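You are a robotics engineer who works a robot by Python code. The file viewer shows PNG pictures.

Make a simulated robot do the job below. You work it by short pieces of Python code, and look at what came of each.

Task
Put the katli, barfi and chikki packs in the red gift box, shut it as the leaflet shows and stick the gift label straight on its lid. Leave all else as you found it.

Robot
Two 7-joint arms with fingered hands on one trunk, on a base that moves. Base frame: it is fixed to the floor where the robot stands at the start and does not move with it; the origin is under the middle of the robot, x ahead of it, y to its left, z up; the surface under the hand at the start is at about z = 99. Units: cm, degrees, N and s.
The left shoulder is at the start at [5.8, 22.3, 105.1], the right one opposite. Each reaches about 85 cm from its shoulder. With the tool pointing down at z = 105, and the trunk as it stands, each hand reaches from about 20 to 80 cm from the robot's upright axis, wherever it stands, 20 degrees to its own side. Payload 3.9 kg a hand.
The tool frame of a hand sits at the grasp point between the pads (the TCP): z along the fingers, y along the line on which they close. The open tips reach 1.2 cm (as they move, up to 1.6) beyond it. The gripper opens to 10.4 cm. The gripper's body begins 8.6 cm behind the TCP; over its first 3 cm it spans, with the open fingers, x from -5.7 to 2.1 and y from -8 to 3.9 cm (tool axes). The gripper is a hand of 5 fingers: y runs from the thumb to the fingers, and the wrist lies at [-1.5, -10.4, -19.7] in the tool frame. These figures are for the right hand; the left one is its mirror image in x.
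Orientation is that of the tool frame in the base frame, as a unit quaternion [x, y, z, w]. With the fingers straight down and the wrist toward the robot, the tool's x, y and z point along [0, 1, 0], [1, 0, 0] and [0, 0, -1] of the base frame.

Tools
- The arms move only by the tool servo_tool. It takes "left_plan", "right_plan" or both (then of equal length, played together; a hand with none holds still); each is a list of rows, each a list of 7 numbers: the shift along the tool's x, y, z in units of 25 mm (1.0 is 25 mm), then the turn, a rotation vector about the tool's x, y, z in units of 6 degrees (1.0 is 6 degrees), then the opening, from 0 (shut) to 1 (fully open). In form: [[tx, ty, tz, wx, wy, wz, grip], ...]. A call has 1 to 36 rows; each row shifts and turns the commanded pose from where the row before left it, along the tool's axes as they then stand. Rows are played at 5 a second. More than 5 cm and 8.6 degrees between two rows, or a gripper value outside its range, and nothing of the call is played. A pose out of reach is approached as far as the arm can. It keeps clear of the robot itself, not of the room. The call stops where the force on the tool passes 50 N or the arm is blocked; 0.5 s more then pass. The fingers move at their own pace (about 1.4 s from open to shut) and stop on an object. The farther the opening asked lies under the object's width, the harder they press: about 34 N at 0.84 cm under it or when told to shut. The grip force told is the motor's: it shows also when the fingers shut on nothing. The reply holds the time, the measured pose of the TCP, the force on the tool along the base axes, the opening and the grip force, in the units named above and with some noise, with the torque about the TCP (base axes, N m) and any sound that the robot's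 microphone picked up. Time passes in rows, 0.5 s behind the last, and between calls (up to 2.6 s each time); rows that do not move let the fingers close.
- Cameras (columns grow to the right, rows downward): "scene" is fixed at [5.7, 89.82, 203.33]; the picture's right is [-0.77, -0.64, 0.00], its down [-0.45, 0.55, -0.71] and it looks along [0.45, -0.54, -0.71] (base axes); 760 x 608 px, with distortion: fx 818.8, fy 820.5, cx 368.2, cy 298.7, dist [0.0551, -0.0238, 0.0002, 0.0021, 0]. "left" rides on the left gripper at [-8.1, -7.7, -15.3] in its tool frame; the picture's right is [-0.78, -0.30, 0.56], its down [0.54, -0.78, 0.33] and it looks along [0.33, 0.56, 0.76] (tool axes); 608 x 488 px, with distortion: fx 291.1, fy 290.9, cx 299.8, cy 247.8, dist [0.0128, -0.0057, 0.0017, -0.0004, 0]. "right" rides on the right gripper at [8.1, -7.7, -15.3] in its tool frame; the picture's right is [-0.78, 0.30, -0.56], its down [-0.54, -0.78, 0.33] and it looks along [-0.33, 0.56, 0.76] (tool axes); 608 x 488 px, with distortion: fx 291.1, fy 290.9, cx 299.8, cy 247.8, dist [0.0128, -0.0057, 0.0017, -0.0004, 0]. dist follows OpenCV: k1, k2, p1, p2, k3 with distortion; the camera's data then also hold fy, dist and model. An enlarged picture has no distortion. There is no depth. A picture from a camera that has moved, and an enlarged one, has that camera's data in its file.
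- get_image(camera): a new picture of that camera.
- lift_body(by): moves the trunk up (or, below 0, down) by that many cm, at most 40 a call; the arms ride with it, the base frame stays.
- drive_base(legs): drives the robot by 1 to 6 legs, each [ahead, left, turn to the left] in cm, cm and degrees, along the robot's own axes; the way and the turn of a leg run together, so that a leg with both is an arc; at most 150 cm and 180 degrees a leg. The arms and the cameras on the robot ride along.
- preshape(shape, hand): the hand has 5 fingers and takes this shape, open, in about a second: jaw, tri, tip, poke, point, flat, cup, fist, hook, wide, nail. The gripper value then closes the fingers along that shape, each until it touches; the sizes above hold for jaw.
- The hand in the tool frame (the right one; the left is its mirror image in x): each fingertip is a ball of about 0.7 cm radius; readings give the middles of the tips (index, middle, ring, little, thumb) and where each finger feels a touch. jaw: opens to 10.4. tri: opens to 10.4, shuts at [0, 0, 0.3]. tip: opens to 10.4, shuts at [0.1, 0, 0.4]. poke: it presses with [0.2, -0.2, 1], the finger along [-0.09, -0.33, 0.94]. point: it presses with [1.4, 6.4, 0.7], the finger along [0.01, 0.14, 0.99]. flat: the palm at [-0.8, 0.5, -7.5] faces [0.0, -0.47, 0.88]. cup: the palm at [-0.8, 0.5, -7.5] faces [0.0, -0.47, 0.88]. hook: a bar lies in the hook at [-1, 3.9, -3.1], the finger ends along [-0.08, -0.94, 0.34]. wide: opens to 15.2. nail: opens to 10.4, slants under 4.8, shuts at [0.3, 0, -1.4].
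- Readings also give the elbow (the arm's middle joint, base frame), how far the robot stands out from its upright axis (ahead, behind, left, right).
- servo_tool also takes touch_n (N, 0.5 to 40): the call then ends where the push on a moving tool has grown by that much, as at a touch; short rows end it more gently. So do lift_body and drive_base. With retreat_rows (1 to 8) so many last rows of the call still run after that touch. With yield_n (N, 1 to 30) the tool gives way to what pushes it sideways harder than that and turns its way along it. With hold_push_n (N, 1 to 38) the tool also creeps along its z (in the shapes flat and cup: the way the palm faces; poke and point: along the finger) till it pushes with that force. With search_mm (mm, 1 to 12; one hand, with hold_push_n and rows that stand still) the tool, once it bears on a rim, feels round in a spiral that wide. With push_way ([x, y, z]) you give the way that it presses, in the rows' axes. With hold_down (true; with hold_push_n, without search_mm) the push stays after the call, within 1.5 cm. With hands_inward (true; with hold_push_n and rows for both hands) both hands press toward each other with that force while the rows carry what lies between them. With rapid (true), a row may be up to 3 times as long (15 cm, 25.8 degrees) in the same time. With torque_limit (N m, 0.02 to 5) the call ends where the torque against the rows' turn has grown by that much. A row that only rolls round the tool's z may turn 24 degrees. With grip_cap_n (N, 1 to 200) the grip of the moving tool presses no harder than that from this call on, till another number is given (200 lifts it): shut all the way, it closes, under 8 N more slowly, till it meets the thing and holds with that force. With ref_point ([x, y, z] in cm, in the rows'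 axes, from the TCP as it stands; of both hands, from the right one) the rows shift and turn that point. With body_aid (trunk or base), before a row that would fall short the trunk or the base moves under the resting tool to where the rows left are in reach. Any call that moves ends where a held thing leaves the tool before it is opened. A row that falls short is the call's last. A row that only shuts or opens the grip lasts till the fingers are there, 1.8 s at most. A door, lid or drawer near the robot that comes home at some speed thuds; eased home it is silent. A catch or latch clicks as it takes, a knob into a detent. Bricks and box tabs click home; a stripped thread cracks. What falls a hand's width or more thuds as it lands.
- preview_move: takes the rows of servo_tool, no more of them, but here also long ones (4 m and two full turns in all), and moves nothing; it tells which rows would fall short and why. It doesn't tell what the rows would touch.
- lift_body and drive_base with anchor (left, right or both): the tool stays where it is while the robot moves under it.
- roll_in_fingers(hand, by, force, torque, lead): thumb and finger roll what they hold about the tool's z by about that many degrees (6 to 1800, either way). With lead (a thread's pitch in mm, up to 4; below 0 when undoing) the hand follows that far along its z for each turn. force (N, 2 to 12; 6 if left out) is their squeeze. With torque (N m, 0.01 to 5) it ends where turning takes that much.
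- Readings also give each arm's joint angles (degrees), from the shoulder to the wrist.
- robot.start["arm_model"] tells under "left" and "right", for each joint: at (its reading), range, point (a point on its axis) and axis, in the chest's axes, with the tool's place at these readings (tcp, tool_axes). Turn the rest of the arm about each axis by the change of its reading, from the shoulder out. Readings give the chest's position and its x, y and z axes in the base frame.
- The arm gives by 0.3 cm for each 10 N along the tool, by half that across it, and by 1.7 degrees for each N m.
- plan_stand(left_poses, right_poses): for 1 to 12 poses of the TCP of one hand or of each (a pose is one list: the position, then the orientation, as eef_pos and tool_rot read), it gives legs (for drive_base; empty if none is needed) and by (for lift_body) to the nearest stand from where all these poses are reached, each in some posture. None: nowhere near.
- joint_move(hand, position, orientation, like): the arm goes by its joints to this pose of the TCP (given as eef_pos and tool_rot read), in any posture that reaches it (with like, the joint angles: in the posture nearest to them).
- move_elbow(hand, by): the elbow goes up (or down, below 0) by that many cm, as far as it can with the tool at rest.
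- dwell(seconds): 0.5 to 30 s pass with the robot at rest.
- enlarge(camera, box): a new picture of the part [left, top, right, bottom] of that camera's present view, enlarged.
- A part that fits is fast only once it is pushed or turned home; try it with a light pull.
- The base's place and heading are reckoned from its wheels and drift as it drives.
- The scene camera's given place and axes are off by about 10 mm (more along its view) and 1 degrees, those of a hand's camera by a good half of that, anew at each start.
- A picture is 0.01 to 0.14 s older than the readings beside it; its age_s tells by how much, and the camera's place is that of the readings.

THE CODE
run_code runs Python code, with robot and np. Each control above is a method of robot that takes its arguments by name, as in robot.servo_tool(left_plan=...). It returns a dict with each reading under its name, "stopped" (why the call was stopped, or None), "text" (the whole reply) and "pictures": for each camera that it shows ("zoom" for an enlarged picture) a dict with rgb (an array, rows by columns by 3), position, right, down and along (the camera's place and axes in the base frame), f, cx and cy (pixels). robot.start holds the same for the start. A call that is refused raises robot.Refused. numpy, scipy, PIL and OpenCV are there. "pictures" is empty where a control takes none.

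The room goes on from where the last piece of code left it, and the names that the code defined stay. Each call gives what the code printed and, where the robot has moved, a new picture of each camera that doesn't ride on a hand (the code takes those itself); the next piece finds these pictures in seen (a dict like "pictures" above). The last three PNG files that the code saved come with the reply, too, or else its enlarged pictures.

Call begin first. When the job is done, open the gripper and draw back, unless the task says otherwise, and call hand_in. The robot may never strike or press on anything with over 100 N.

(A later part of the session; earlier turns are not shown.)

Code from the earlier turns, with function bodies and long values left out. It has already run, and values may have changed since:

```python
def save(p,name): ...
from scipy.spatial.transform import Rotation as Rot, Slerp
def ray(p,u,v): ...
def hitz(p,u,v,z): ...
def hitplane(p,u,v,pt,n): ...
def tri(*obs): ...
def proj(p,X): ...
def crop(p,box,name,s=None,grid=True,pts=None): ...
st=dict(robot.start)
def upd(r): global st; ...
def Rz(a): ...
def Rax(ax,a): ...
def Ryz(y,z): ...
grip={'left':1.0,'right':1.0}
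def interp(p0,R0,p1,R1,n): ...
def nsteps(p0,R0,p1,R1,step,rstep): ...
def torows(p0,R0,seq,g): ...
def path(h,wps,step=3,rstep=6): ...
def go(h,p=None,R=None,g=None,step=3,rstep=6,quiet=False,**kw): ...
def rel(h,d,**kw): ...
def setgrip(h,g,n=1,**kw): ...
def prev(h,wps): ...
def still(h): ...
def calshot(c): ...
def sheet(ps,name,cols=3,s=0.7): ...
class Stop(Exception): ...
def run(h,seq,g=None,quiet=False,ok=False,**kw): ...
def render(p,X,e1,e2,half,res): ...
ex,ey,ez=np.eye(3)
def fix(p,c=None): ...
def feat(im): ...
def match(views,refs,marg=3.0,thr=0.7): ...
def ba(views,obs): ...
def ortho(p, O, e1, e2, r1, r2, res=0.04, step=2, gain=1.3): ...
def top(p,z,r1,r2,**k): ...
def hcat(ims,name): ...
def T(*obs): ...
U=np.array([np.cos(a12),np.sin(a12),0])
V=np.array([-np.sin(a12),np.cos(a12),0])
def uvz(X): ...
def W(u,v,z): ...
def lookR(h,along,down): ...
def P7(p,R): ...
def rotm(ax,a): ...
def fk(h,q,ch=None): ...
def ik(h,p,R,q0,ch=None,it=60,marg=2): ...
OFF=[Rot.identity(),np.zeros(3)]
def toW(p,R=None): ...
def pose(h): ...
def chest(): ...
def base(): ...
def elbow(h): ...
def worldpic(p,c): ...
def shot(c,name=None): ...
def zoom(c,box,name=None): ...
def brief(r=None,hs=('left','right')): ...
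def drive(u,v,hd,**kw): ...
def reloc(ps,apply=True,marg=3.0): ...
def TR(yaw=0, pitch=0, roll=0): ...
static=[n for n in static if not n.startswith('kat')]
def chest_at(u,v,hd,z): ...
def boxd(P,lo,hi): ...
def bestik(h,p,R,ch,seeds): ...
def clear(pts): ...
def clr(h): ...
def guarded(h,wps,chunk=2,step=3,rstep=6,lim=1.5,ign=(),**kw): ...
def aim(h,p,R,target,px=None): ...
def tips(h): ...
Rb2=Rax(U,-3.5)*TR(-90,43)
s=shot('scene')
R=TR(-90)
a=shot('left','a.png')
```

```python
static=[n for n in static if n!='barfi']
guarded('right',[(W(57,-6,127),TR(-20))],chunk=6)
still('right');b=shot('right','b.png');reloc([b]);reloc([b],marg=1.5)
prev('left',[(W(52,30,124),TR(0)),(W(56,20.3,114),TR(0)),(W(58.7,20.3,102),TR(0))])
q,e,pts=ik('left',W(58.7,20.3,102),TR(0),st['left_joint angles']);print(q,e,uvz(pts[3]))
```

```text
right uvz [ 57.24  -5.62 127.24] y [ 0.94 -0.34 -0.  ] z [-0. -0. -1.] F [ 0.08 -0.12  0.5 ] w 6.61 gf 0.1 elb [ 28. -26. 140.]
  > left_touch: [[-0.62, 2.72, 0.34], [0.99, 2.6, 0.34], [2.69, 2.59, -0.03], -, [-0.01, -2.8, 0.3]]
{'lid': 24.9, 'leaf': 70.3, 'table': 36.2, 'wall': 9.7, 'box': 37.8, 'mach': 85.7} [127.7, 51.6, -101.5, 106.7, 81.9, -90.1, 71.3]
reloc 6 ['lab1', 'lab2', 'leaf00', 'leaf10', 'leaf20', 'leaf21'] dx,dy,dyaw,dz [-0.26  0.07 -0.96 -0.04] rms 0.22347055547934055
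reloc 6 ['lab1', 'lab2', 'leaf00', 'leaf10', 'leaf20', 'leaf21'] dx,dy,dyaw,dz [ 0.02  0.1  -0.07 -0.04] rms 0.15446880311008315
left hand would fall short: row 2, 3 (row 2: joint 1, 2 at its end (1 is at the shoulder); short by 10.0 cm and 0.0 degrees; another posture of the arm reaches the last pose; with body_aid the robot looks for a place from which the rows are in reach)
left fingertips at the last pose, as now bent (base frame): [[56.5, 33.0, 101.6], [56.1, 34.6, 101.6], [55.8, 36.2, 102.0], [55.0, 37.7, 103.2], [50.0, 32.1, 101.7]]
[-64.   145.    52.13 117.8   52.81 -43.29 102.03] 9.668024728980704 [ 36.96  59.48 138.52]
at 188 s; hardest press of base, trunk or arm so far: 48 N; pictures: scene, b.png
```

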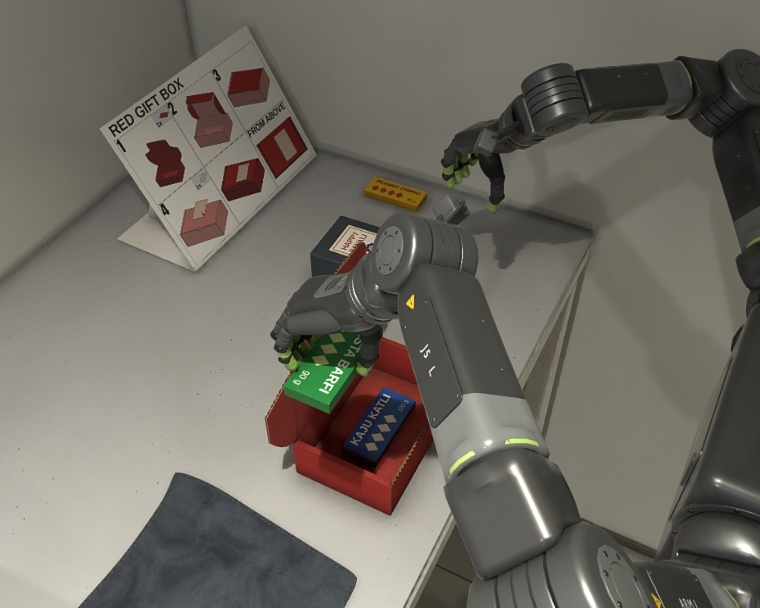

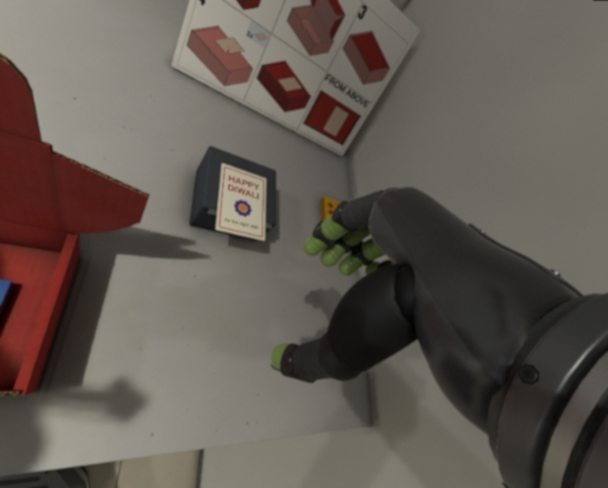

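```python
def jm_check(h,p,R,like):
    q1,e,_=ik(h,p,R,like);q0=np.array(st[h+'_joint angles']);print('target q',q1,e)
    for t in np.linspace(0,1,9):
        pp,M,pts,_=fk(h,q0+(q1-q0)*t);print(uvz(pp),uvz(M[:,2]),'elb',uvz(pts[3]),clear(pts))
    return q1
def jm(h,p,R,like):
    pr=OFF[0].inv().apply(p-OFF[1]);Rr=OFF[0].inv()*R
    r=upd(robot.joint_move(hand=h,position=[float(x) for x in pr],orientation=[float(x) for x in Rr.as_quat()],like=[float(x) for x in like]));brief(r,(h,));print(st[h+'_joint angles']);return r
q1=jm_check('left',W(50,40,138),TR(0),[120,60,-70,90,85,-100,35])
```

```text
target q [ 121.88   47.48  -70.29  104.99   90.44 -106.84   57.95] 0.0016257150753337384
[ 54.39  37.67 136.31] [ 0. -0. -1.] elb [ 23.59  61.34 151.25] {'lid': 31.2, 'leaf': 84.3, 'table': 36.8, 'wall': 76.9, 'box': 39.4, 'mach': 31.3}
[ 51.91  51.28 140.54] [ 0.1  -0.06 -0.99] elb [ 15.51  66.78 149.09] {'lid': 40.1, 'leaf': 94.3, 'table': 36.8, 'wall': 79.0, 'box': 39.4, 'mach': 32.6}
[ 47.94  61.   140.1 ] [ 0.16 -0.19 -0.97] elb [ 10.12  71.07 143.57] {'lid': 47.4, 'leaf': 100.6, 'table': 36.8, 'wall': 79.0, 'box': 39.4, 'mach': 27.6}
[ 45.81  65.44 136.41] [ 0.18 -0.35 -0.92] elb [  8.7   73.94 136.6 ] {'lid': 49.0, 'leaf': 100.6, 'table': 36.8, 'wall': 79.0, 'box': 39.4, 'mach': 22.3}
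[ 46.54  64.55 132.53] [ 0.14 -0.49 -0.86] elb [ 11.38  75.2  130.47] {'lid': 49.1, 'leaf': 100.6, 'table': 36.8, 'wall': 79.0, 'box': 39.4, 'mach': 18.6}
[ 48.89  59.54 130.81] [ 0.04 -0.54 -0.84] elb [ 17.05  74.81 127.23] {'lid': 44.7, 'leaf': 100.5, 'table': 32.5, 'wall': 79.0, 'box': 39.4, 'mach': 17.8}
[ 50.81  52.41 131.78] [-0.05 -0.48 -0.88] elb [ 23.71  72.83 128.04] {'lid': 39.3, 'leaf': 94.7, 'table': 29.1, 'wall': 79.0, 'box': 39.0, 'mach': 21.7}
[ 51.14  45.32 134.5 ] [-0.08 -0.29 -0.95] elb [ 29.07  69.46 132.85] {'lid': 35.4, 'leaf': 90.5, 'table': 30.9, 'wall': 79.0, 'box': 38.3, 'mach': 21.3}
[ 50.  40. 138.] [ 0. -0. -1.] elb [ 31.22  64.96 140.46] {'lid': 35.7, 'leaf': 89.4, 'table': 35.4, 'wall': 79.0, 'box': 38.5, 'mach': 23.0}
at 188 s; hardest press of base, trunk or arm so far: 48 N; pictures: none, as the robot has not moved
```

```python
jm('left',W(50,40,138),TR(0),q1)
guarded('left',[(W(52,28,124),TR(0)),(W(57,20.3,114),TR(0)),(W(58.7,20.3,107),TR(0))],chunk=5,step=2.5)
a=shot('left','a.png');z=zoom('scene',[250,230,480,530],'c.png')
hcat([ortho(a,W(0,0,100.8),U,V,(48,69),(6,35),res=0.05)],'b.png')
```

```text
Traceback (most recent call last):
  File "code43", line 2, in <module>
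    jm('left',W(50,40,138),TR(0),q1)
    ~~^^^^^^^^^^^^^^^^^^^^^^^^^^^^^^
  File "code42", line 9, in jm
    r=upd(robot.joint_move(hand=h,position=[float(x) for x in pr],orientation=[float(x) for x in Rr.as_quat()],like=[float(x) for x in like]));brief(r,(h,));print(st[h+'_joint angles']);return r
          ~~~~~~~~~~~~~~~~^^^^^^^^^^^^^^^^^^^^^^^^^^^^^^^^^^^^^^^^^^^^^^^^^^^^^^^^^^^^^^^^^^^^^^^^^^^^^^^^^^^^^^^^^^^^^^^^^^^^^^^^^^^^^^^^^^^
Refused: it found no way there; nothing moved
at 188 s; hardest press of base, trunk or arm so far: 48 N; pictures: scene
```

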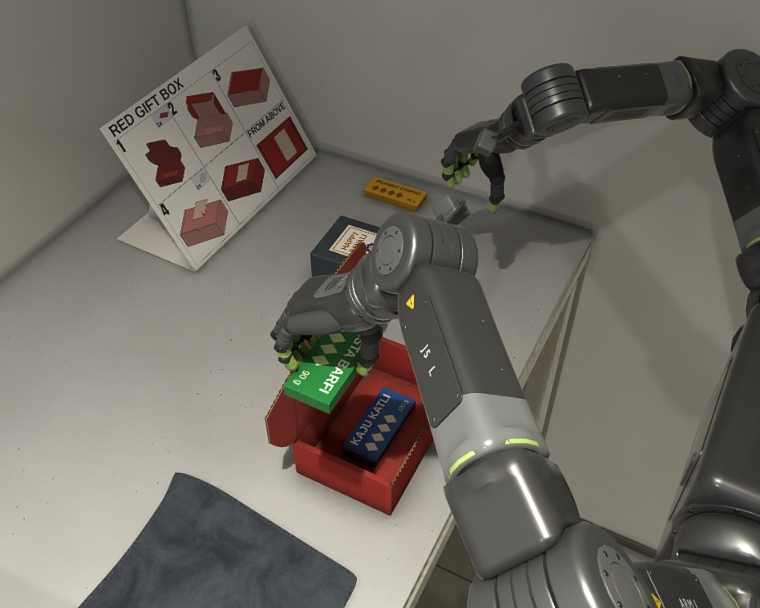

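```python
q0=np.array(st['left_joint angles'])
for t in (0.33,0.66,1.0):
    q=q0+(q1-q0)*t;pp,M,_,_=fk('left',q)
    r=jm('left',pp,Rot.from_matrix(M),q)
    if r['stopped']: raise Stop(r['stopped'])
```

```text
left uvz [ 46.16  64.42 137.92] y [0.86 0.51 0.  ] z [ 0.18 -0.29 -0.94] F [ 0.05 -1.14 -1.3 ] w 4.71 gf 13.8 elb [  8.  73. 140.]
  > left_touch: [[-0.55, 2.68, 0.43], [1.08, 2.55, 0.44], [2.68, 2.64, 0.02], -, [0.03, -2.81, 0.32]]
[25.0, 113.7, 11.2, 101.5, 106.2, -81.0, 53.1]
left uvz [ 49.23  57.73 130.52] y [ 0.94  0.28 -0.17] z [ 0.02 -0.55 -0.84] F [ 0.61 -0.03 -1.  ] w 4.76 gf 13.9 elb [ 18.  75. 128.]
  > left_touch: [[-0.7, 2.72, 0.36], [1.03, 2.58, 0.44], [2.67, 2.64, 0.02], -, [0.01, -2.77, 0.31]]
[76.2, 83.0, -34.7, 105.1, 99.6, -90.8, 55.7]
left uvz [ 49.91  40.21 139.02] y [ 1. -0.  0.] z [ 0. -0. -1.] F [ 0.22  0.98 -0.1 ] w 4.76 gf 14.3 elb [ 28.  66. 144.]
  > left_touch: [[-0.57, 2.65, 0.38], [1.11, 2.58, 0.38], [2.71, 2.68, -0.03], -, [-0.02, -2.77, 0.37]]
[133.6, 48.9, -84.6, 104.6, 96.4, -99.3, 57.3]
at 197 s; hardest press of base, trunk or arm so far: 48 N; pictures: scene
```

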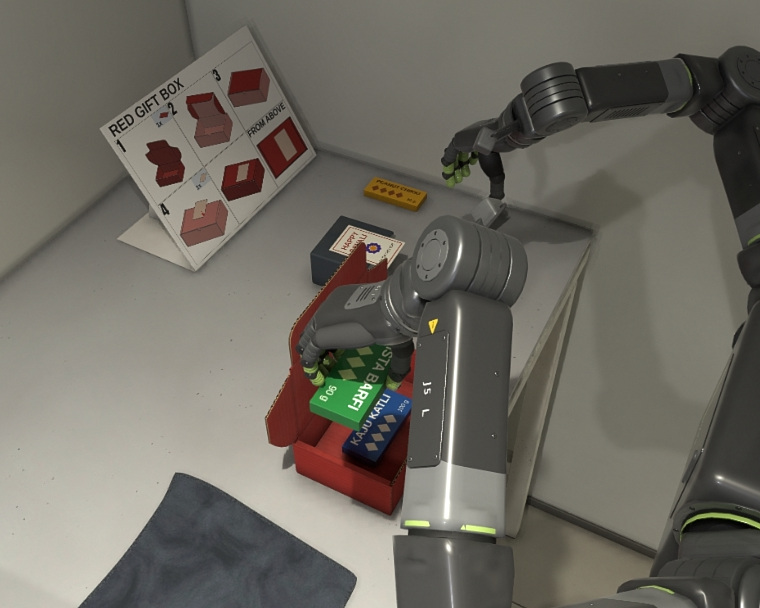

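```python
guarded('right',[(W(60,-12,124),TR(-50))],chunk=3)
guarded('left',[(W(52,28,124),TR(0)),(W(57,20.3,114),TR(0)),(W(58.7,20.3,107),TR(0))],chunk=5,step=2.5)
a=shot('left','a.png');z=zoom('scene',[250,230,480,530],'c.png')
hcat([ortho(a,W(0,0,100.8),U,V,(48,69),(6,35),res=0.05),ortho(a,W(0,0,107.3),U,V,(48,69),(6,35),res=0.05)],'b.png')
```

```text
right uvz [ 60.09 -12.03 123.91] y [ 0.64 -0.77 -0.01] z [-0.    0.01 -1.  ] F [-0.59  0.54  1.1 ] w 6.61 gf 0.0 elb [ 29. -25. 140.]
  > left_touch: [[-0.62, 2.76, 0.35], [1.09, 2.67, 0.4], [2.64, 2.62, 0.04], -, [0.08, -2.76, 0.31]]
{'lid': 20.5, 'leaf': 64.0, 'table': 35.5, 'wall': 11.2, 'box': 35.1, 'mach': 87.2} [123.4, 47.7, -106.1, 96.3, 75.9, -98.4, 90.8]
left uvz [ 58.85  20.25 107.03] y [ 1.    0.   -0.01] z [-0.01  0.   -1.  ] F [-0.66 -0.67 -1.7 ] w 4.76 gf 13.8 elb [ 42.  51. 133.]
  > left_touch: [[-0.54, 2.61, 0.42], [1.1, 2.68, 0.37], [2.73, 2.7, 0.17], -, [0.02, -2.78, 0.36]]
{'lid': 12.3, 'leaf': 61.9, 'table': 23.3, 'wall': 59.0, 'box': 15.9, 'mach': 31.2} [102.5, 18.8, -105.2, 102.9, 61.3, -75.3, 92.3]
at 206 s; hardest press of base, trunk or arm so far: 48 N; pictures: scene, a.png, c.png, b.png
```

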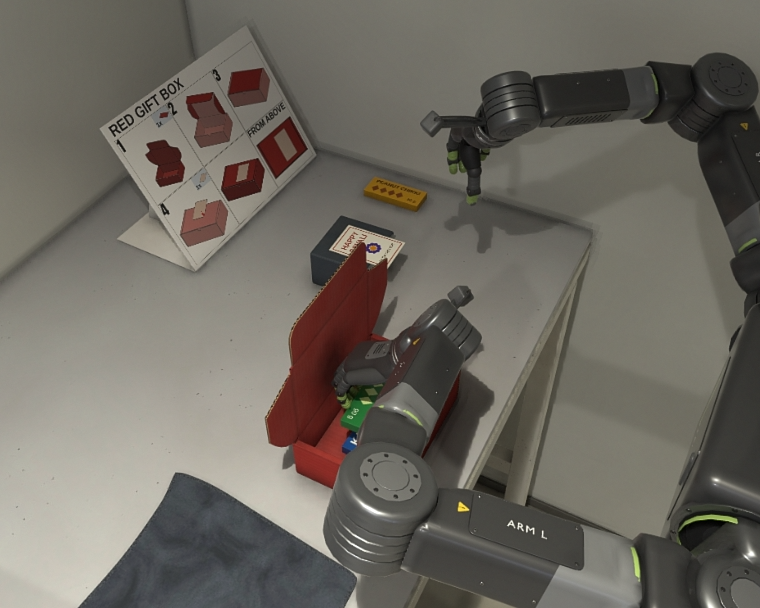

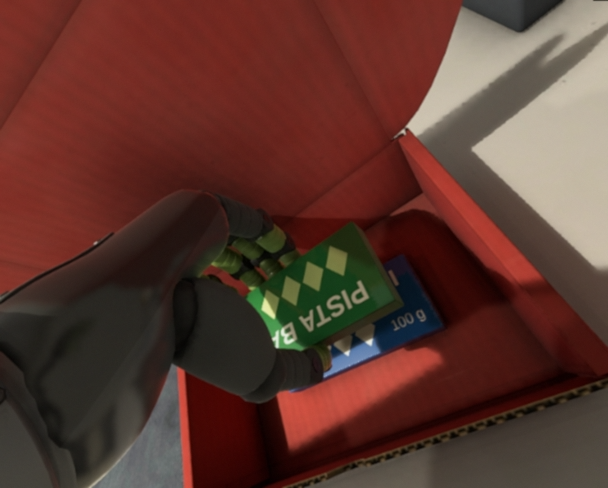

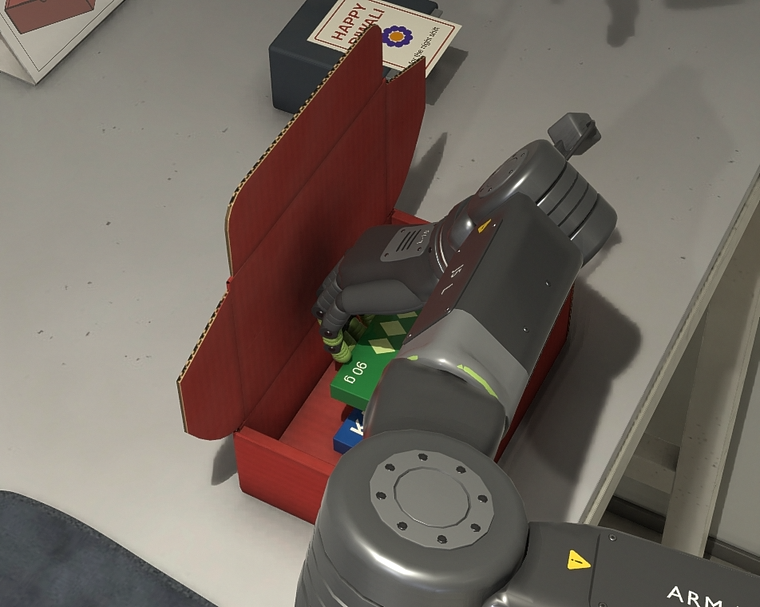

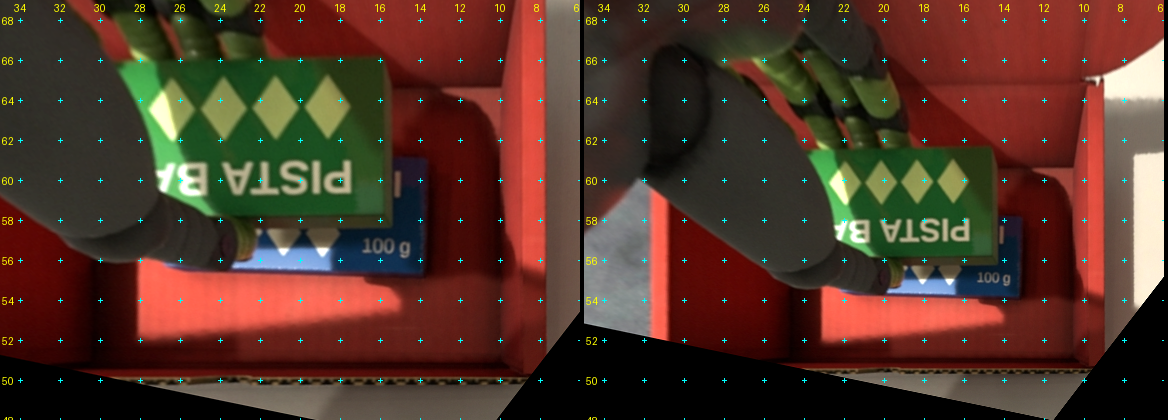

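```python
go('left',W(58.4,20.1,103.3),TR(0),step=1)
r=go('left',W(58.4,20.1,101.3),TR(0),step=0.25,touch_n=3)
if not r['stopped']: raise Stop('no touch')
setgrip('left',0.62)
guarded('left',[(W(58.3,20.1,106),None),(W(57,20.3,114),None),(W(50,35,122),TR(0)),(W(50,60,122),TR(10))],chunk=6,step=2.5)
z=zoom('scene',[250,230,480,530],'c.png')
seedsR=[st['right_joint angles']]
for (u,v,hd) in[(20,15,0),(22,15,0),(20,12,15),(22,10,20),(18,12,20)]:
  for nm,R in[('p0',TR(-89.6,0)),('p8',TR(-89.6,8))]:
    q,e,pts=ik('right',W(82.5,-32.9,100.2),R,st['right_joint angles'],chest_at(u,v,hd,126.9));print(u,v,hd,nm,round(e,1),q.round(0),clear(pts))
```

```text
left uvz [ 58.37  20.11 103.19] y [ 1.  0. -0.] z [-0. -0. -1.] F [-0.94 -0.09 -0.9 ] w 4.72 gf 14.2 elb [ 43.  50. 131.]
  > left_touch: [[-0.59, 2.67, 0.36], [1.1, 2.72, 0.41], [2.71, 2.64, 0.14], -, [0.0, -2.78, 0.32]]
STOPPED: stopped in row 7 (left hand): the force on the tool changed by as much as was asked; the commanded pose now lies on the row's line, as far along as the tool got
left uvz [ 58.48  20.14 102.17] y [ 1.  0. -0.] z [-0. -0. -1.] F [-0.11 -0.49  0.6 ] w 4.79 gf 14.1 elb [ 43.  50. 131.]
  > left_touch: [[-0.6, 2.7, 0.38], [1.14, 2.73, 0.45], [2.68, 2.57, 0.09], -, [-0.08, -2.83, 0.31]]
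  > stopped in row 7 (left hand): the force on the tool changed by as much as was asked; the commanded pose now lies on the row's line, as far along as the tool got
left uvz [ 58.44  20.17 102.15] y [ 1.  0. -0.] z [-0. -0. -1.] F [ 0.49 -0.11 -0.4 ] w 6.35 gf 0.0 elb [ 43.  50. 131.]
left uvz [ 50.15  59.93 121.99] y [0.99 0.17 0.01] z [ 0.    0.01 -1.  ] F [ 0.64 -0.35 -0.1 ] w 6.37 gf 0.1 elb [ 16.  75. 130.]
{'lid': 35.3, 'leaf': 91.9, 'table': 34.5, 'wall': 79.1, 'box': 39.4, 'mach': 24.3} [118.3, 84.6, -90.8, 118.4, 79.1, -86.2, 43.3]
20 15 0 p0 0.0 [  88.   23. -115.   21.   76.  -79.   93.] {'lid': 19.0, 'leaf': 27.0, 'table': 16.3, 'wall': 15.0, 'box': 25.4, 'mach': 93.0}
20 15 0 p8 0.0 [  92.   33. -115.   43.   70.  -75.  109.] {'lid': 21.6, 'leaf': 29.2, 'table': 15.9, 'wall': 12.5, 'box': 29.1, 'mach': 93.0}
22 15 0 p0 0.0 [  92.   31. -116.   39.   74.  -81.  102.] {'lid': 21.4, 'leaf': 27.0, 'table': 16.3, 'wall': 13.6, 'box': 27.8, 'mach': 92.4}
22 15 0 p8 0.0 [  94.   38. -116.   53.   68.  -77.  114.] {'lid': 22.4, 'leaf': 29.2, 'table': 15.9, 'wall': 10.1, 'box': 29.6, 'mach': 92.4}
20 12 15 p0 0.0 [  99.   54. -122.   60.   72.  -85.  114.] {'lid': 23.7, 'leaf': 27.0, 'table': 16.3, 'wall': 7.6, 'box': 29.4, 'mach': 93.4}
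20 12 15 p8 0.0 [ 100.   59. -122.   70.   66.  -81.  123.] {'lid': 22.9, 'leaf': 29.2, 'table': 15.9, 'wall': 5.2, 'box': 29.9, 'mach': 93.4}
22 10 20 p0 0.0 [ 104.   65. -125.   75.   69.  -89.  121.] {'lid': 24.1, 'leaf': 27.0, 'table': 16.3, 'wall': 3.4, 'box': 28.5, 'mach': 93.9}
22 10 20 p8 0.0 [ 106.   70. -126.   83.   63.  -86.  130.] {'lid': 23.1, 'leaf': 29.2, 'table': 15.9, 'wall': 1.5, 'box': 28.5, 'mach': 93.9}
18 12 20 p0 0.0 [ 100.   59. -124.   59.   72.  -84.  113.] {'lid': 23.5, 'leaf': 27.0, 'table': 16.3, 'wall': 8.2, 'box': 29.1, 'mach': 92.9}
18 12 20 p8 0.0 [ 102.   64. -124.   69.   66.  -80.  123.] {'lid': 22.8, 'leaf': 29.2, 'table': 15.9, 'wall': 5.8, 'box': 29.6, 'mach': 92.9}
at 219 s; hardest press of base, trunk or arm so far: 48 N; pictures: scene, c.png
```

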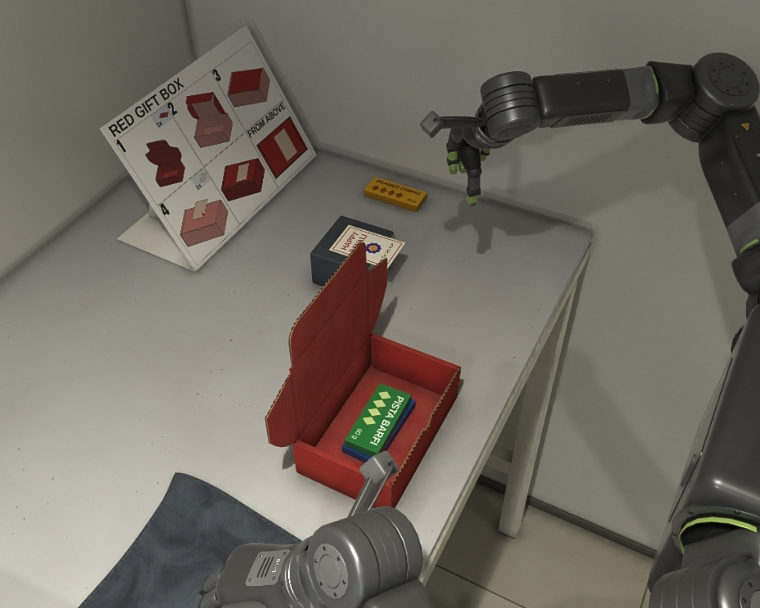

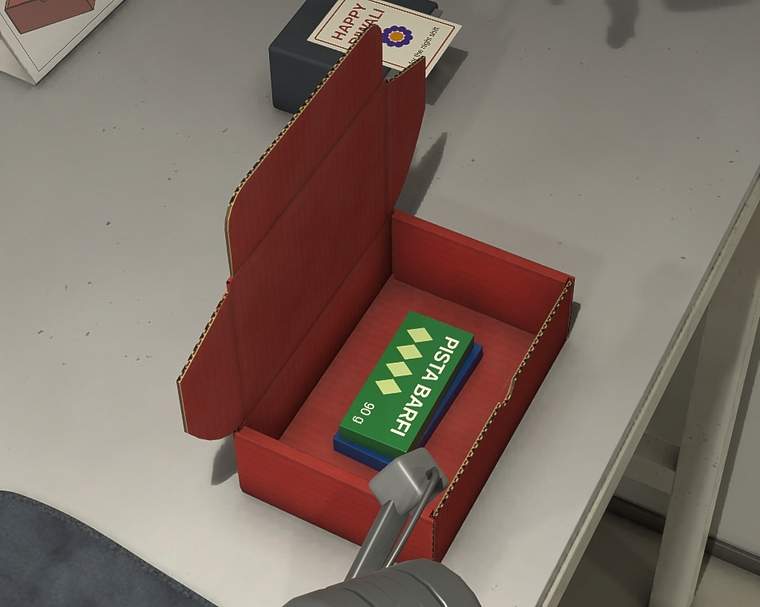

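```python
guarded('right',[(W(63,-14,122),TR(-75))],chunk=3,g=0.72)
drive(22,17,0);print(clr('right'))
guarded('right',[(W(80,-28,116),TR(-85))],chunk=2)
still('right');b=shot('right','b.png');reloc([b],False)
hcat([ortho(b,W(0,0,100.5),U,V,(72,92),(-44,-24))],'a.png')
```

```text
right uvz [ 63.06 -14.15 122.09] y [ 0.26 -0.97  0.  ] z [-0. -0. -1.] F [-0.6  -0.38 -0.2 ] w 7.36 gf 0.0 elb [ 34. -21. 140.]
{'lid': 15.8, 'leaf': 57.1, 'table': 34.6, 'wall': 15.2, 'box': 33.0, 'mach': 86.4} [118.8, 38.4, -109.7, 80.4, 76.6, -105.7, 106.4]
left uvz [ 61.83  57.43 122.02] y [0.98 0.19 0.  ] z [ 0.    0.01 -1.  ] F [-0.47  0.62  0.6 ] w 6.37 gf 0.1 elb [ 28.  72. 130.]
right uvz [ 76.37 -16.25 122.1 ] y [ 0.28 -0.96  0.01] z [-0.   -0.01 -1.  ] F [-0.09 -0.39  0.2 ] w 7.36 gf 0.0 elb [ 47. -24. 140.]
base [22.26 17.07  0.  ] 0.24325041560203964 [57.5, 30.4, 61.4, 48.7]
{'lid': 17.1, 'leaf': 45.4, 'table': 28.6, 'wall': 12.3, 'box': 30.6, 'mach': 88.8}
right uvz [ 79.97 -27.97 116.14] y [ 0.08 -1.   -0.  ] z [-0.  0. -1.] F [0.65 0.16 0.7 ] w 7.36 gf 0.1 elb [ 48. -25. 136.]
{'lid': 23.1, 'leaf': 37.7, 'table': 27.4, 'wall': 11.3, 'box': 30.0, 'mach': 90.2} [111.1, 40.3, -113.7, 61.3, 72.4, -97.1, 100.6]
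reloc 1 ['chik'] dx,dy,dyaw,dz [ 0.08  0.09 -0.    0.  ] rms 2.3636356251499937e-09
at 227 s; hardest press of base, trunk or arm so far: 48 N; pictures: scene, b.png, a.png
```

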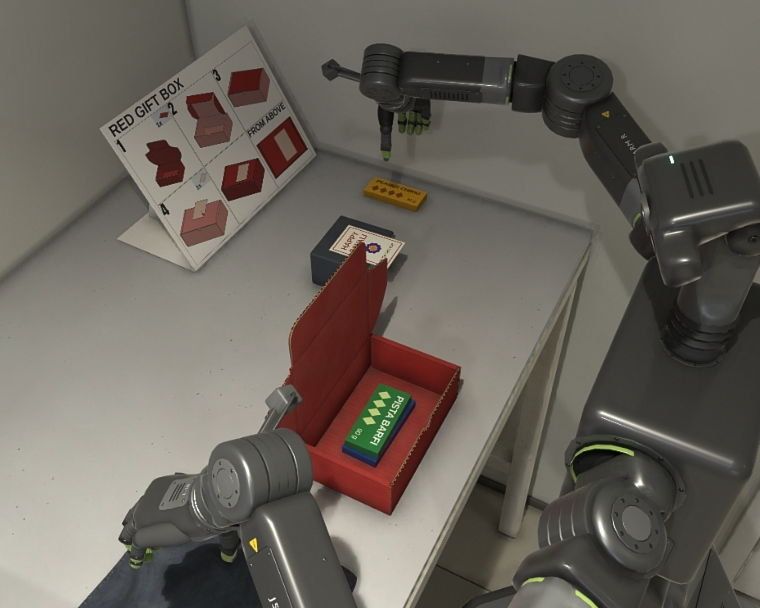

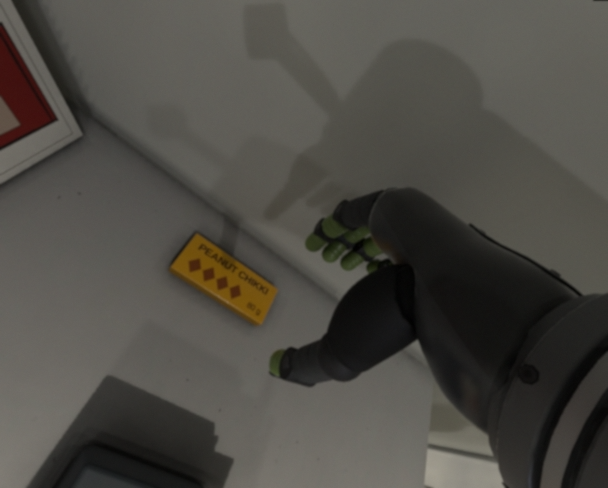

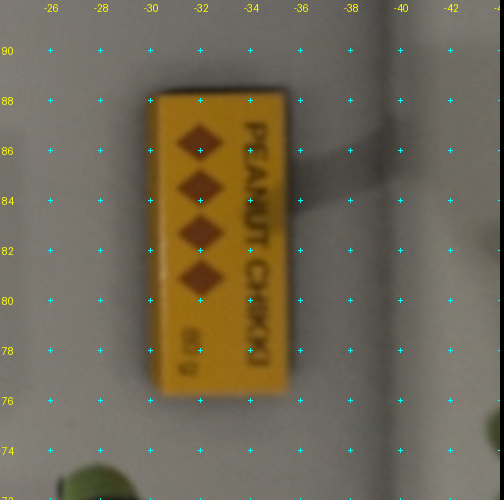

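```python
R=TR(-89.6)
guarded('right',[(W(82.5,-32.3,106),R),(W(82.5,-32.8,101.5),R)],chunk=3,step=2,g=0.68)
r=go('right',W(82.5,-32.8,99.3),R,step=0.25,touch_n=3)
if pose('right')[0][2]>100.6: raise Stop('high')
setgrip('right',0.33,grip_cap_n=14)
rel('right',[0,0,4],step=1)
b=shot('right','b.png')
```

```text
right uvz [ 82.49 -32.71 101.49] y [ 0.01 -1.   -0.  ] z [-0.01  0.   -1.  ] F [0.23 0.56 0.1 ] w 7.02 gf 0.2 elb [ 51. -23. 128.]
{'lid': 21.5, 'leaf': 27.8, 'table': 17.7, 'wall': 13.7, 'box': 27.2, 'mach': 90.2} [92.6, 35.2, -113.8, 41.8, 71.2, -82.0, 100.7]
STOPPED: stopped in row 8 (right hand): the force on the tool changed by as much as was asked; the commanded pose now lies on the row's line, as far along as the tool got
right uvz [ 82.42 -32.97 100.08] y [ 0.01 -1.    0.  ] z [ 0.01 -0.   -1.  ] F [0.9  0.82 1.5 ] w 7.0 gf 0.0 elb [ 51. -23. 127.]
  > right_touch: [-, [-1.0, 4.18, 1.16], -, -, -]
  > stopped in row 8 (right hand): the force on the tool changed by as much as was asked; the commanded pose now lies on the row's line, as far along as the tool got
right uvz [ 82.57 -32.75 100.14] y [ 0.01 -1.    0.  ] z [ 0. -0. -1.] F [-0.5   0.52  0.7 ] w 4.49 gf 13.8 elb [ 51. -23. 127.]
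  > right_touch: [[0.67, 2.44, 0.37], [-1.02, 2.55, 0.62], [-2.74, 2.33, 0.03], -, [0.12, -2.64, 0.43]]
right uvz [ 82.59 -32.81 104.16] y [ 0.01 -1.    0.  ] z [ 0.01 -0.   -1.  ] F [-0.04 -0.2  -1.3 ] w 4.35 gf 14.2 elb [ 51. -23. 129.]
  > right_touch: [[0.59, 2.44, 0.45], [-1.1, 2.33, 0.4], [-2.68, 2.3, -0.06], -, [0.02, -2.61, 0.27]]
at 235 s; hardest press of base, trunk or arm so far: 48 N; pictures: scene, b.png
```

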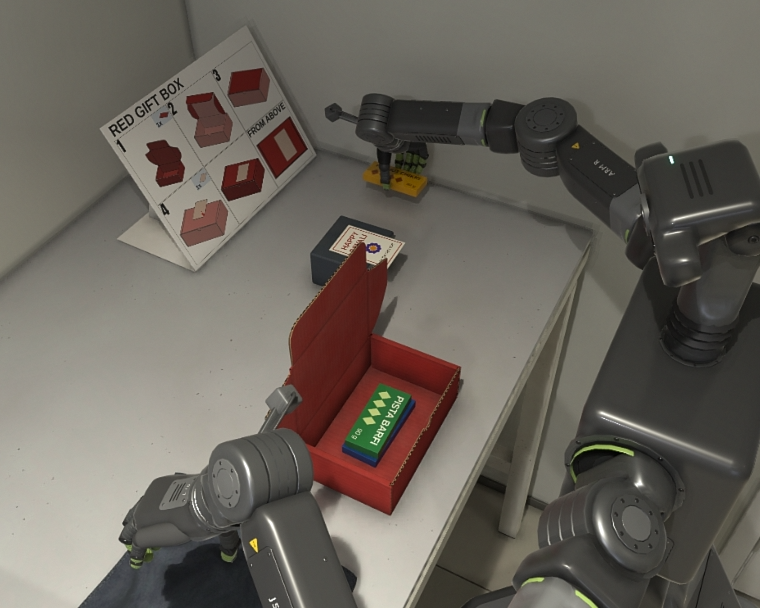

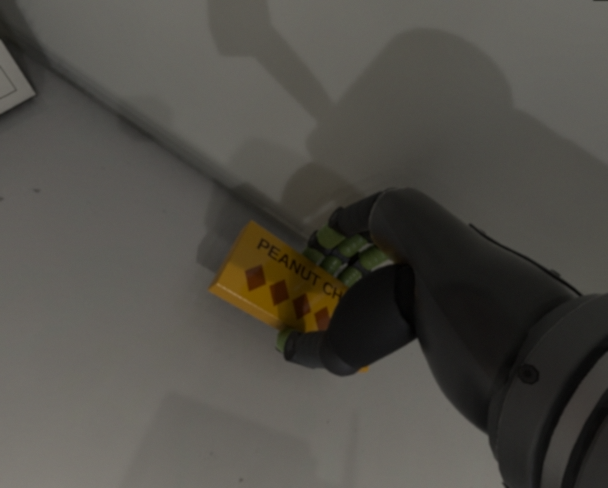

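```python
guarded('right',[(W(80,-29,114),TR(-88)),(W(74,-18,119),TR(-75))],chunk=3)
drive(9,20.5,0)
static=[n for n in static if n!='chik']
guarded('right',[(W(56,-4,122),TR(-20))],chunk=5)
still('right');b=shot('right','b.png');reloc([b]);reloc([b],marg=1.5)
guarded('right',[(W(55,10,116),TR(-5)),(W(58.4,20.5,113),TR(0)),(W(58.4,20.5,108),TR(0))],chunk=6,step=2.5)
b=shot('right','b.png')
hcat([ortho(b,W(0,0,102.6),U,V,(48,69),(6,35),res=0.05),ortho(b,W(0,0,108.4),U,V,(48,69),(6,35),res=0.05)],'a.png')
```

```text
right uvz [ 73.82 -17.99 119.06] y [ 0.26 -0.97 -0.01] z [-0.01  0.01 -1.  ] F [-0.33  0.79 -0.4 ] w 4.36 gf 14.1 elb [ 46. -27. 138.]
  > right_touch: [[0.55, 2.43, 0.39], [-1.12, 2.22, 0.36], [-2.71, 2.33, -0.02], -, [0.09, -2.57, 0.26]]
{'lid': 16.6, 'leaf': 46.2, 'table': 28.0, 'wall': 9.5, 'box': 30.4, 'mach': 90.2} [117.3, 44.6, -108.9, 88.3, 75.2, -106.2, 110.2]
left uvz [ 48.16  61.15 122.09] y [0.98 0.19 0.  ] z [ 0.    0.01 -1.  ] F [0.04 0.2  0.3 ] w 6.37 gf 0.1 elb [ 14.  75. 129.]
right uvz [ 60.74 -14.23 119.09] y [ 0.27 -0.96 -0.  ] z [-0.  0. -1.] F [ 0.13  0.59 -0.9 ] w 4.36 gf 13.8 elb [ 32. -23. 137.]
  > right_touch: [[0.51, 2.44, 0.44], [-1.14, 2.26, 0.48], [-2.78, 2.37, -0.01], -, [-0.05, -2.64, 0.3]]
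base [ 9.41 20.82  0.  ] -0.05674958439796107 [54.9, 30.8, 61.4, 51.4]
right uvz [ 55.95  -4.05 122.22] y [ 0.94 -0.34 -0.  ] z [ 0.  0. -1.] F [-0.49 -0.81 -0.8 ] w 4.36 gf 13.8 elb [ 29. -27. 137.]
  > right_touch: [[0.53, 2.38, 0.41], [-1.15, 2.28, 0.36], [-2.82, 2.29, 0.01], -, [0.01, -2.61, 0.32]]
{'lid': 22.1, 'leaf': 69.0, 'table': 34.8, 'wall': 9.8, 'box': 32.6, 'mach': 84.2} [121.4, 53.4, -100.3, 112.2, 76.8, -88.7, 76.7]
reloc 5 ['lab1', 'lab2', 'leaf10', 'leaf20', 'leaf21'] dx,dy,dyaw,dz [ 0.03  0.04 -0.13 -0.05] rms 0.0990225815311132
reloc 5 ['lab1', 'lab2', 'leaf10', 'leaf20', 'leaf21'] dx,dy,dyaw,dz [ 0.   -0.03  0.01 -0.05] rms 0.0939697513292408
right uvz [ 58.53  20.59 107.84] y [ 1. -0.  0.] z [ 0.  0. -1.] F [ 0.16  0.27 -0.3 ] w 4.36 gf 14.5 elb [ 41. -10. 134.]
  > right_touch: [[0.57, 2.4, 0.35], [-1.13, 2.31, 0.41], [-2.78, 2.31, 0.11], -, [-0.02, -2.62, 0.33]]
{'lid': 12.7, 'leaf': 62.0, 'table': 23.9, 'wall': 26.5, 'box': 16.6, 'mach': 63.2} [103.7, 18.4, -104.6, 101.8, 62.5, -74.5, 90.5]
at 250 s; hardest press of base, trunk or arm so far: 48 N; pictures: scene, b.png, a.png
```

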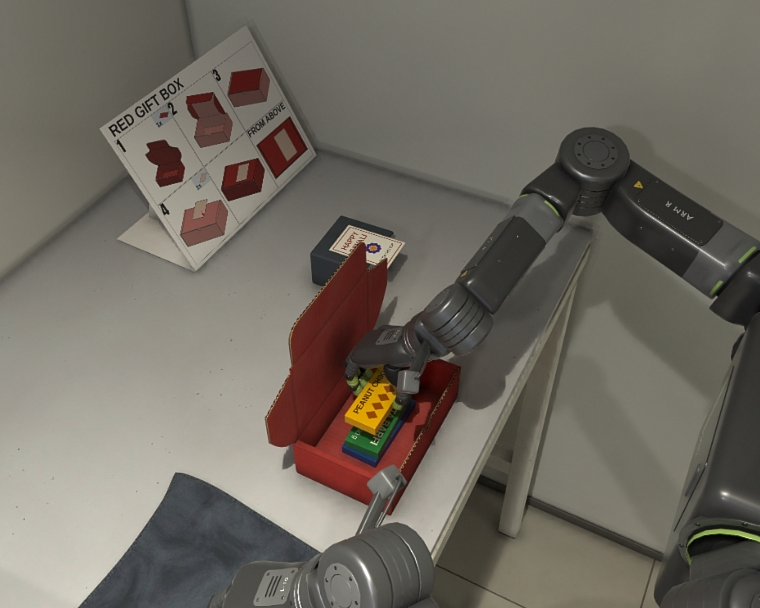

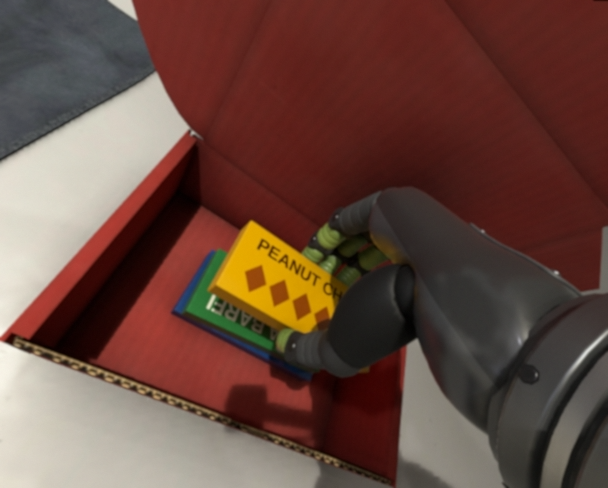

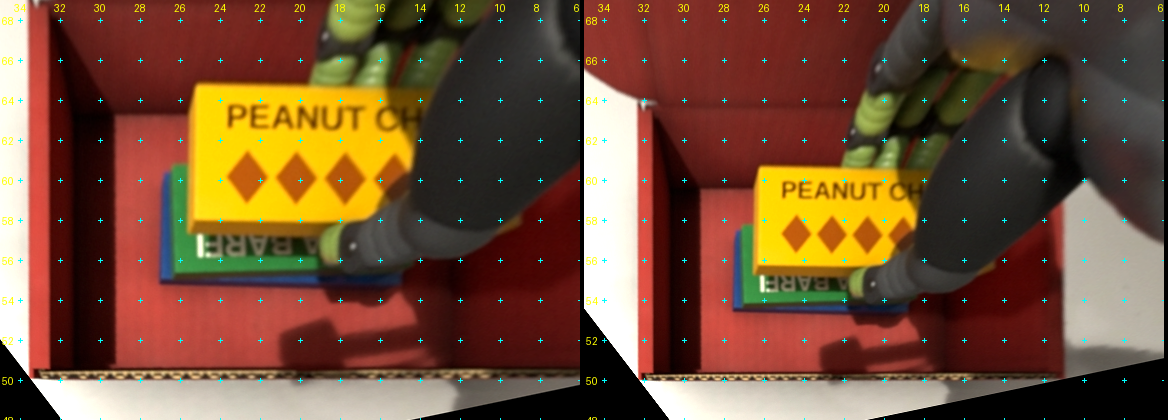

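```python
go('right',W(58.5,20.6,105.2),TR(0),step=1)
r=go('right',W(58.5,20.6,103.1),TR(0),step=0.25,touch_n=3)
if not r['stopped']: raise Stop('no touch')
setgrip('right',0.6)
guarded('right',[(W(58.3,20.6,108),None),(W(56,20,114),None),(W(48,5,122),TR(0))],chunk=6,step=2.5)
z=zoom('scene',[250,230,480,530],'c.png')
```

```text
right uvz [ 58.39  20.52 105.46] y [ 1. -0. -0.] z [-0. -0. -1.] F [-0.25  0.26 -0.4 ] w 4.36 gf 14.1 elb [ 41. -10. 132.]
  > right_touch: [[0.63, 2.39, 0.36], [-1.09, 2.32, 0.41], [-2.75, 2.28, 0.14], -, [0.01, -2.6, 0.27]]
STOPPED: stopped in row 10 (right hand): the force on the tool changed by as much as was asked; the commanded pose now lies on the row's line, as far along as the tool got
right uvz [ 58.39  20.46 103.69] y [ 1. -0.  0.] z [ 0. -0. -1.] F [ 0.15 -1.57 -0.1 ] w 4.36 gf 14.1 elb [ 42. -10. 132.]
  > right_touch: [[0.63, 2.36, 0.41], [-1.08, 2.27, 0.42], [-2.69, 2.3, 0.14], -, [0.04, -2.66, 0.32]]
  > stopped in row 10 (right hand): the force on the tool changed by as much as was asked; the commanded pose now lies on the row's line, as far along as the tool got
right uvz [ 58.39  20.52 103.78] y [ 1. -0.  0.] z [ 0. -0. -1.] F [-0.79  0.59 -0.4 ] w 6.15 gf 0.1 elb [ 42. -10. 132.]
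right uvz [ 47.8    4.91 121.91] y [ 1. -0.  0.] z [ 0.  0. -1.] F [-0.5   0.52  0.3 ] w 6.26 gf 0.0 elb [ 29. -26. 138.]
{'lid': 27.1, 'leaf': 76.2, 'table': 35.2, 'wall': 10.7, 'box': 33.3, 'mach': 79.7} [121.3, 50.6, -93.3, 127.8, 82.3, -86.2, 77.9]
at 260 s; hardest press of base, trunk or arm so far: 48 N; pictures: scene, c.png
```

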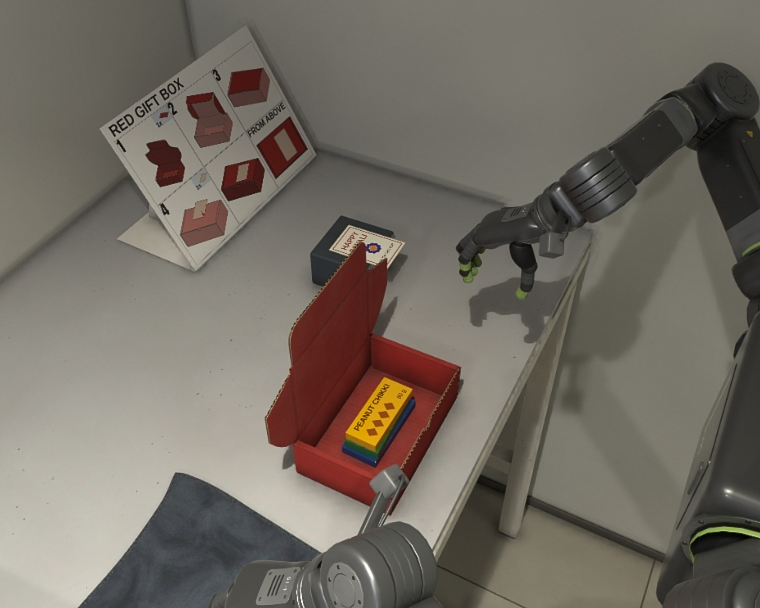

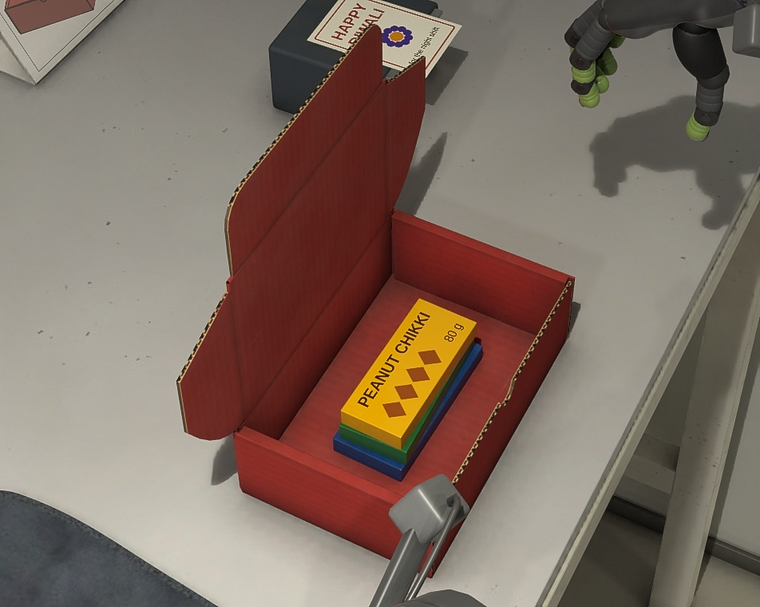

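```python
def both(wl,wr,step=2.5,rstep=6,n=None,quiet=False,ok=False,**kw):
    # wl, wr: equally long lists of waypoints
    sl=[];sr=[];pl,Rl=pose('left');pr,Rr=pose('right')
    for (a,A),(b,B) in zip(wl,wr):
        a=pl if a is None else a;A=Rl if A is None else A;b=pr if b is None else b;B=Rr if B is None else B
        k=n or max(nsteps(pl,Rl,a,A,step,rstep),nsteps(pr,Rr,b,B,step,rstep))
        sl+=interp(pl,Rl,a,A,k);sr+=interp(pr,Rr,b,B,k);pl,Rl,pr,Rr=a,A,b,B
    L=torows(*pose('left'),sl,grip['left']);Rw=torows(*pose('right'),sr,grip['right'])
    for i in range(0,len(L),36):
        r=upd(robot.servo_tool(left_plan=L[i:i+36],right_plan=Rw[i:i+36],**kw))
        if r['stopped']: break
    if not quiet or r['stopped']: brief(r)
    if r['stopped'] and not ok: raise Stop(r['stopped'])
    return r
RL=TR(0,0,-90);RR=TR(0,0,90)
print(uvz(RL.apply(ez)),uvz(RL.apply(ex)))
prev('left',[(W(55,52,117),TR(0,0,-50)),(W(62,44,114),RL),(W(55,28,114),RL)])
prev('right',[(W(55,-4,119),TR(0,0,50)),(W(62,-2,114),RR),(W(55,13,114),RR)])
for p,R in[(W(55,-4,119),TR(0,0,50)),(W(62,-2,114),RR),(W(55,13,114),RR)]:
    q,e,pts=ik('right',p,R,st['right_joint angles']);print(q,e,uvz(pts[3]),clear(pts))
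```

```text
[ 0. -1.  0.] [ 0.  0. -1.]
every row is in reach
left fingertips at the last pose, as now bent (base frame): [[52.1, 40.3, 114.6], [52.1, 40.3, 112.9], [52.1, 40.6, 111.3], [51.9, 41.9, 109.8], [44.2, 38.6, 114.0]]
every row is in reach
right fingertips at the last pose, as now bent (base frame): [[55.0, 26.5, 114.6], [55.0, 26.5, 112.9], [55.2, 26.2, 111.3], [55.6, 25.0, 109.7], [47.4, 24.7, 114.0]]
[ 99.3   80.14 -93.85 110.51 114.25 -38.16  38.73] 0.027609508454163625 [ 17.57 -33.68 128.02] {'lid': 27.9, 'leaf': 64.2, 'table': 26.7, 'wall': 2.8, 'box': 32.7, 'mach': 91.4}
[ 40.4   60.65 -46.29  87.46 162.   -34.54  -4.69] 0.000455250765359704 [ 22.36 -29.56 114.65] {'lid': 23.4, 'leaf': 51.0, 'table': 8.9, 'wall': 6.9, 'box': 25.4, 'mach': 91.4}
[ 53.23  60.39 -72.71 113.79  59.76   6.7   98.05] 0.024746454910288523 [ 24.74 -29.25 116.74] {'lid': 18.1, 'leaf': 58.0, 'table': 8.9, 'wall': 7.2, 'box': 12.0, 'mach': 88.9}
at 260 s; hardest press of base, trunk or arm so far: 48 N; pictures: scene
```

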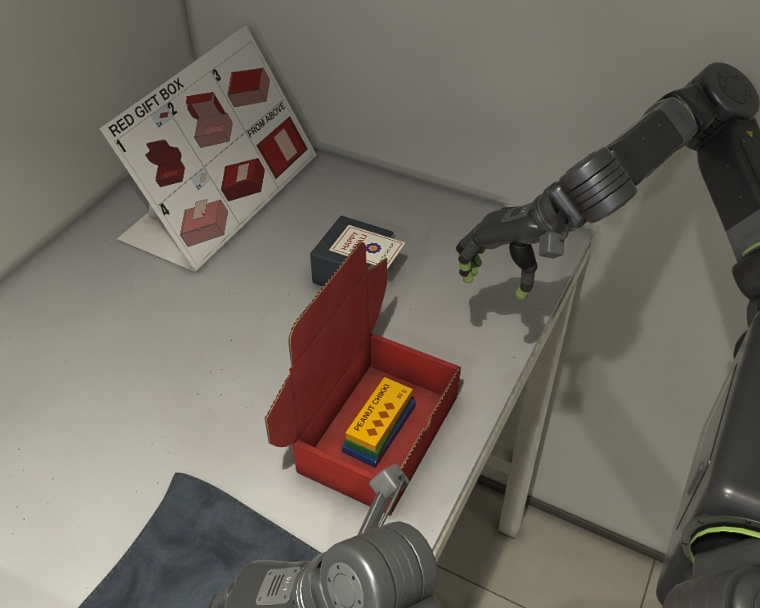

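```python
drive(9,26.5,0)
guarded('right',[(W(55,-2,124),TR(-15))],chunk=5,g=1.0)
still('right');b=shot('right');reloc([b]);reloc([b],marg=1.5)
guarded('right',[(W(53,4,119),TR(0,0,50)),(W(56,2,115),RR),(W(60,-1,114),RR)],chunk=3)
guarded('left',[(W(54,52,118),TR(0,0,-50)),(W(57,44,115),RL),(W(60,42,114),RL)],chunk=4,g=1.0)
still('left');a=shot('left','a.png');b=shot('right','b.png');print(tips('left'),tips('right'))
```

```text
left uvz [ 47.84  67.27 121.97] y [0.98 0.19 0.  ] z [ 0.  0. -1.] F [0.33 0.54 0.3 ] w 6.37 gf 0.0 elb [ 14.  82. 130.]
right uvz [ 47.35  11.17 121.96] y [ 1. -0.  0.] z [ 0.  0. -1.] F [-0.19 -0.37 -0.3 ] w 6.26 gf 0.1 elb [ 29. -20. 138.]
base [ 8.72 26.34  0.  ] 0.018906122934291503 [46.2, 30.7, 61.7, 52.4]
right uvz [ 55.18  -1.62 123.98] y [ 0.97 -0.25 -0.  ] z [-0. -0. -1.] F [-0.1 -0.9 -0.4] w 9.88 gf 0.0 elb [ 26. -23. 136.]
{'lid': 23.1, 'leaf': 70.6, 'table': 35.1, 'wall': 13.5, 'box': 34.0, 'mach': 82.8} [120.8, 59.2, -96.4, 110.8, 78.2, -87.9, 64.7]
reloc 6 ['lab1', 'lab2', 'leaf00', 'leaf10', 'leaf20', 'leaf21'] dx,dy,dyaw,dz [0.08 0.   0.04 0.04] rms 0.0759429067219927
reloc 6 ['lab1', 'lab2', 'leaf00', 'leaf10', 'leaf20', 'leaf21'] dx,dy,dyaw,dz [-0.01 -0.01  0.01  0.04] rms 0.07369655478042386
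right uvz [ 60.19  -0.91 113.9 ] y [1.   0.01 0.  ] z [-0.01  1.    0.  ] F [0.12 0.08 0.4 ] w 9.88 gf 0.1 elb [ 19. -23. 112.]
{'lid': 23.6, 'leaf': 52.8, 'table': 8.8, 'wall': 13.0, 'box': 24.5, 'mach': 86.3} [27.8, 58.9, -26.1, 84.4, 150.7, -45.2, 2.7]
left uvz [ 59.95  41.97 113.97] y [ 1.  0. -0.] z [ 0. -1. -0.] F [ 0.2  -0.04 -0.2 ] w 9.89 gf 0.1 elb [ 23.  76. 113.]
{'lid': 23.6, 'leaf': 77.2, 'table': 9.0, 'wall': 85.1, 'box': 24.3, 'mach': 18.4} [39.0, 57.5, -47.3, 98.6, 153.6, -21.9, 1.6]
[[ 65.71  41.69 114.59]
 [ 65.92  41.54 112.84]
 [ 65.97  42.02 111.21]
 [ 65.67  43.83 109.69]
 [ 53.9   41.81 113.97]] [[ 65.99  -0.6  114.55]
 [ 66.01  -0.46 112.71]
 [ 66.11  -0.9  111.19]
 [ 65.87  -2.83 109.6 ]
 [ 54.23  -0.85 113.81]]
at 280 s; hardest press of base, trunk or arm so far: 48 N; pictures: scene, a.png, b.png
```

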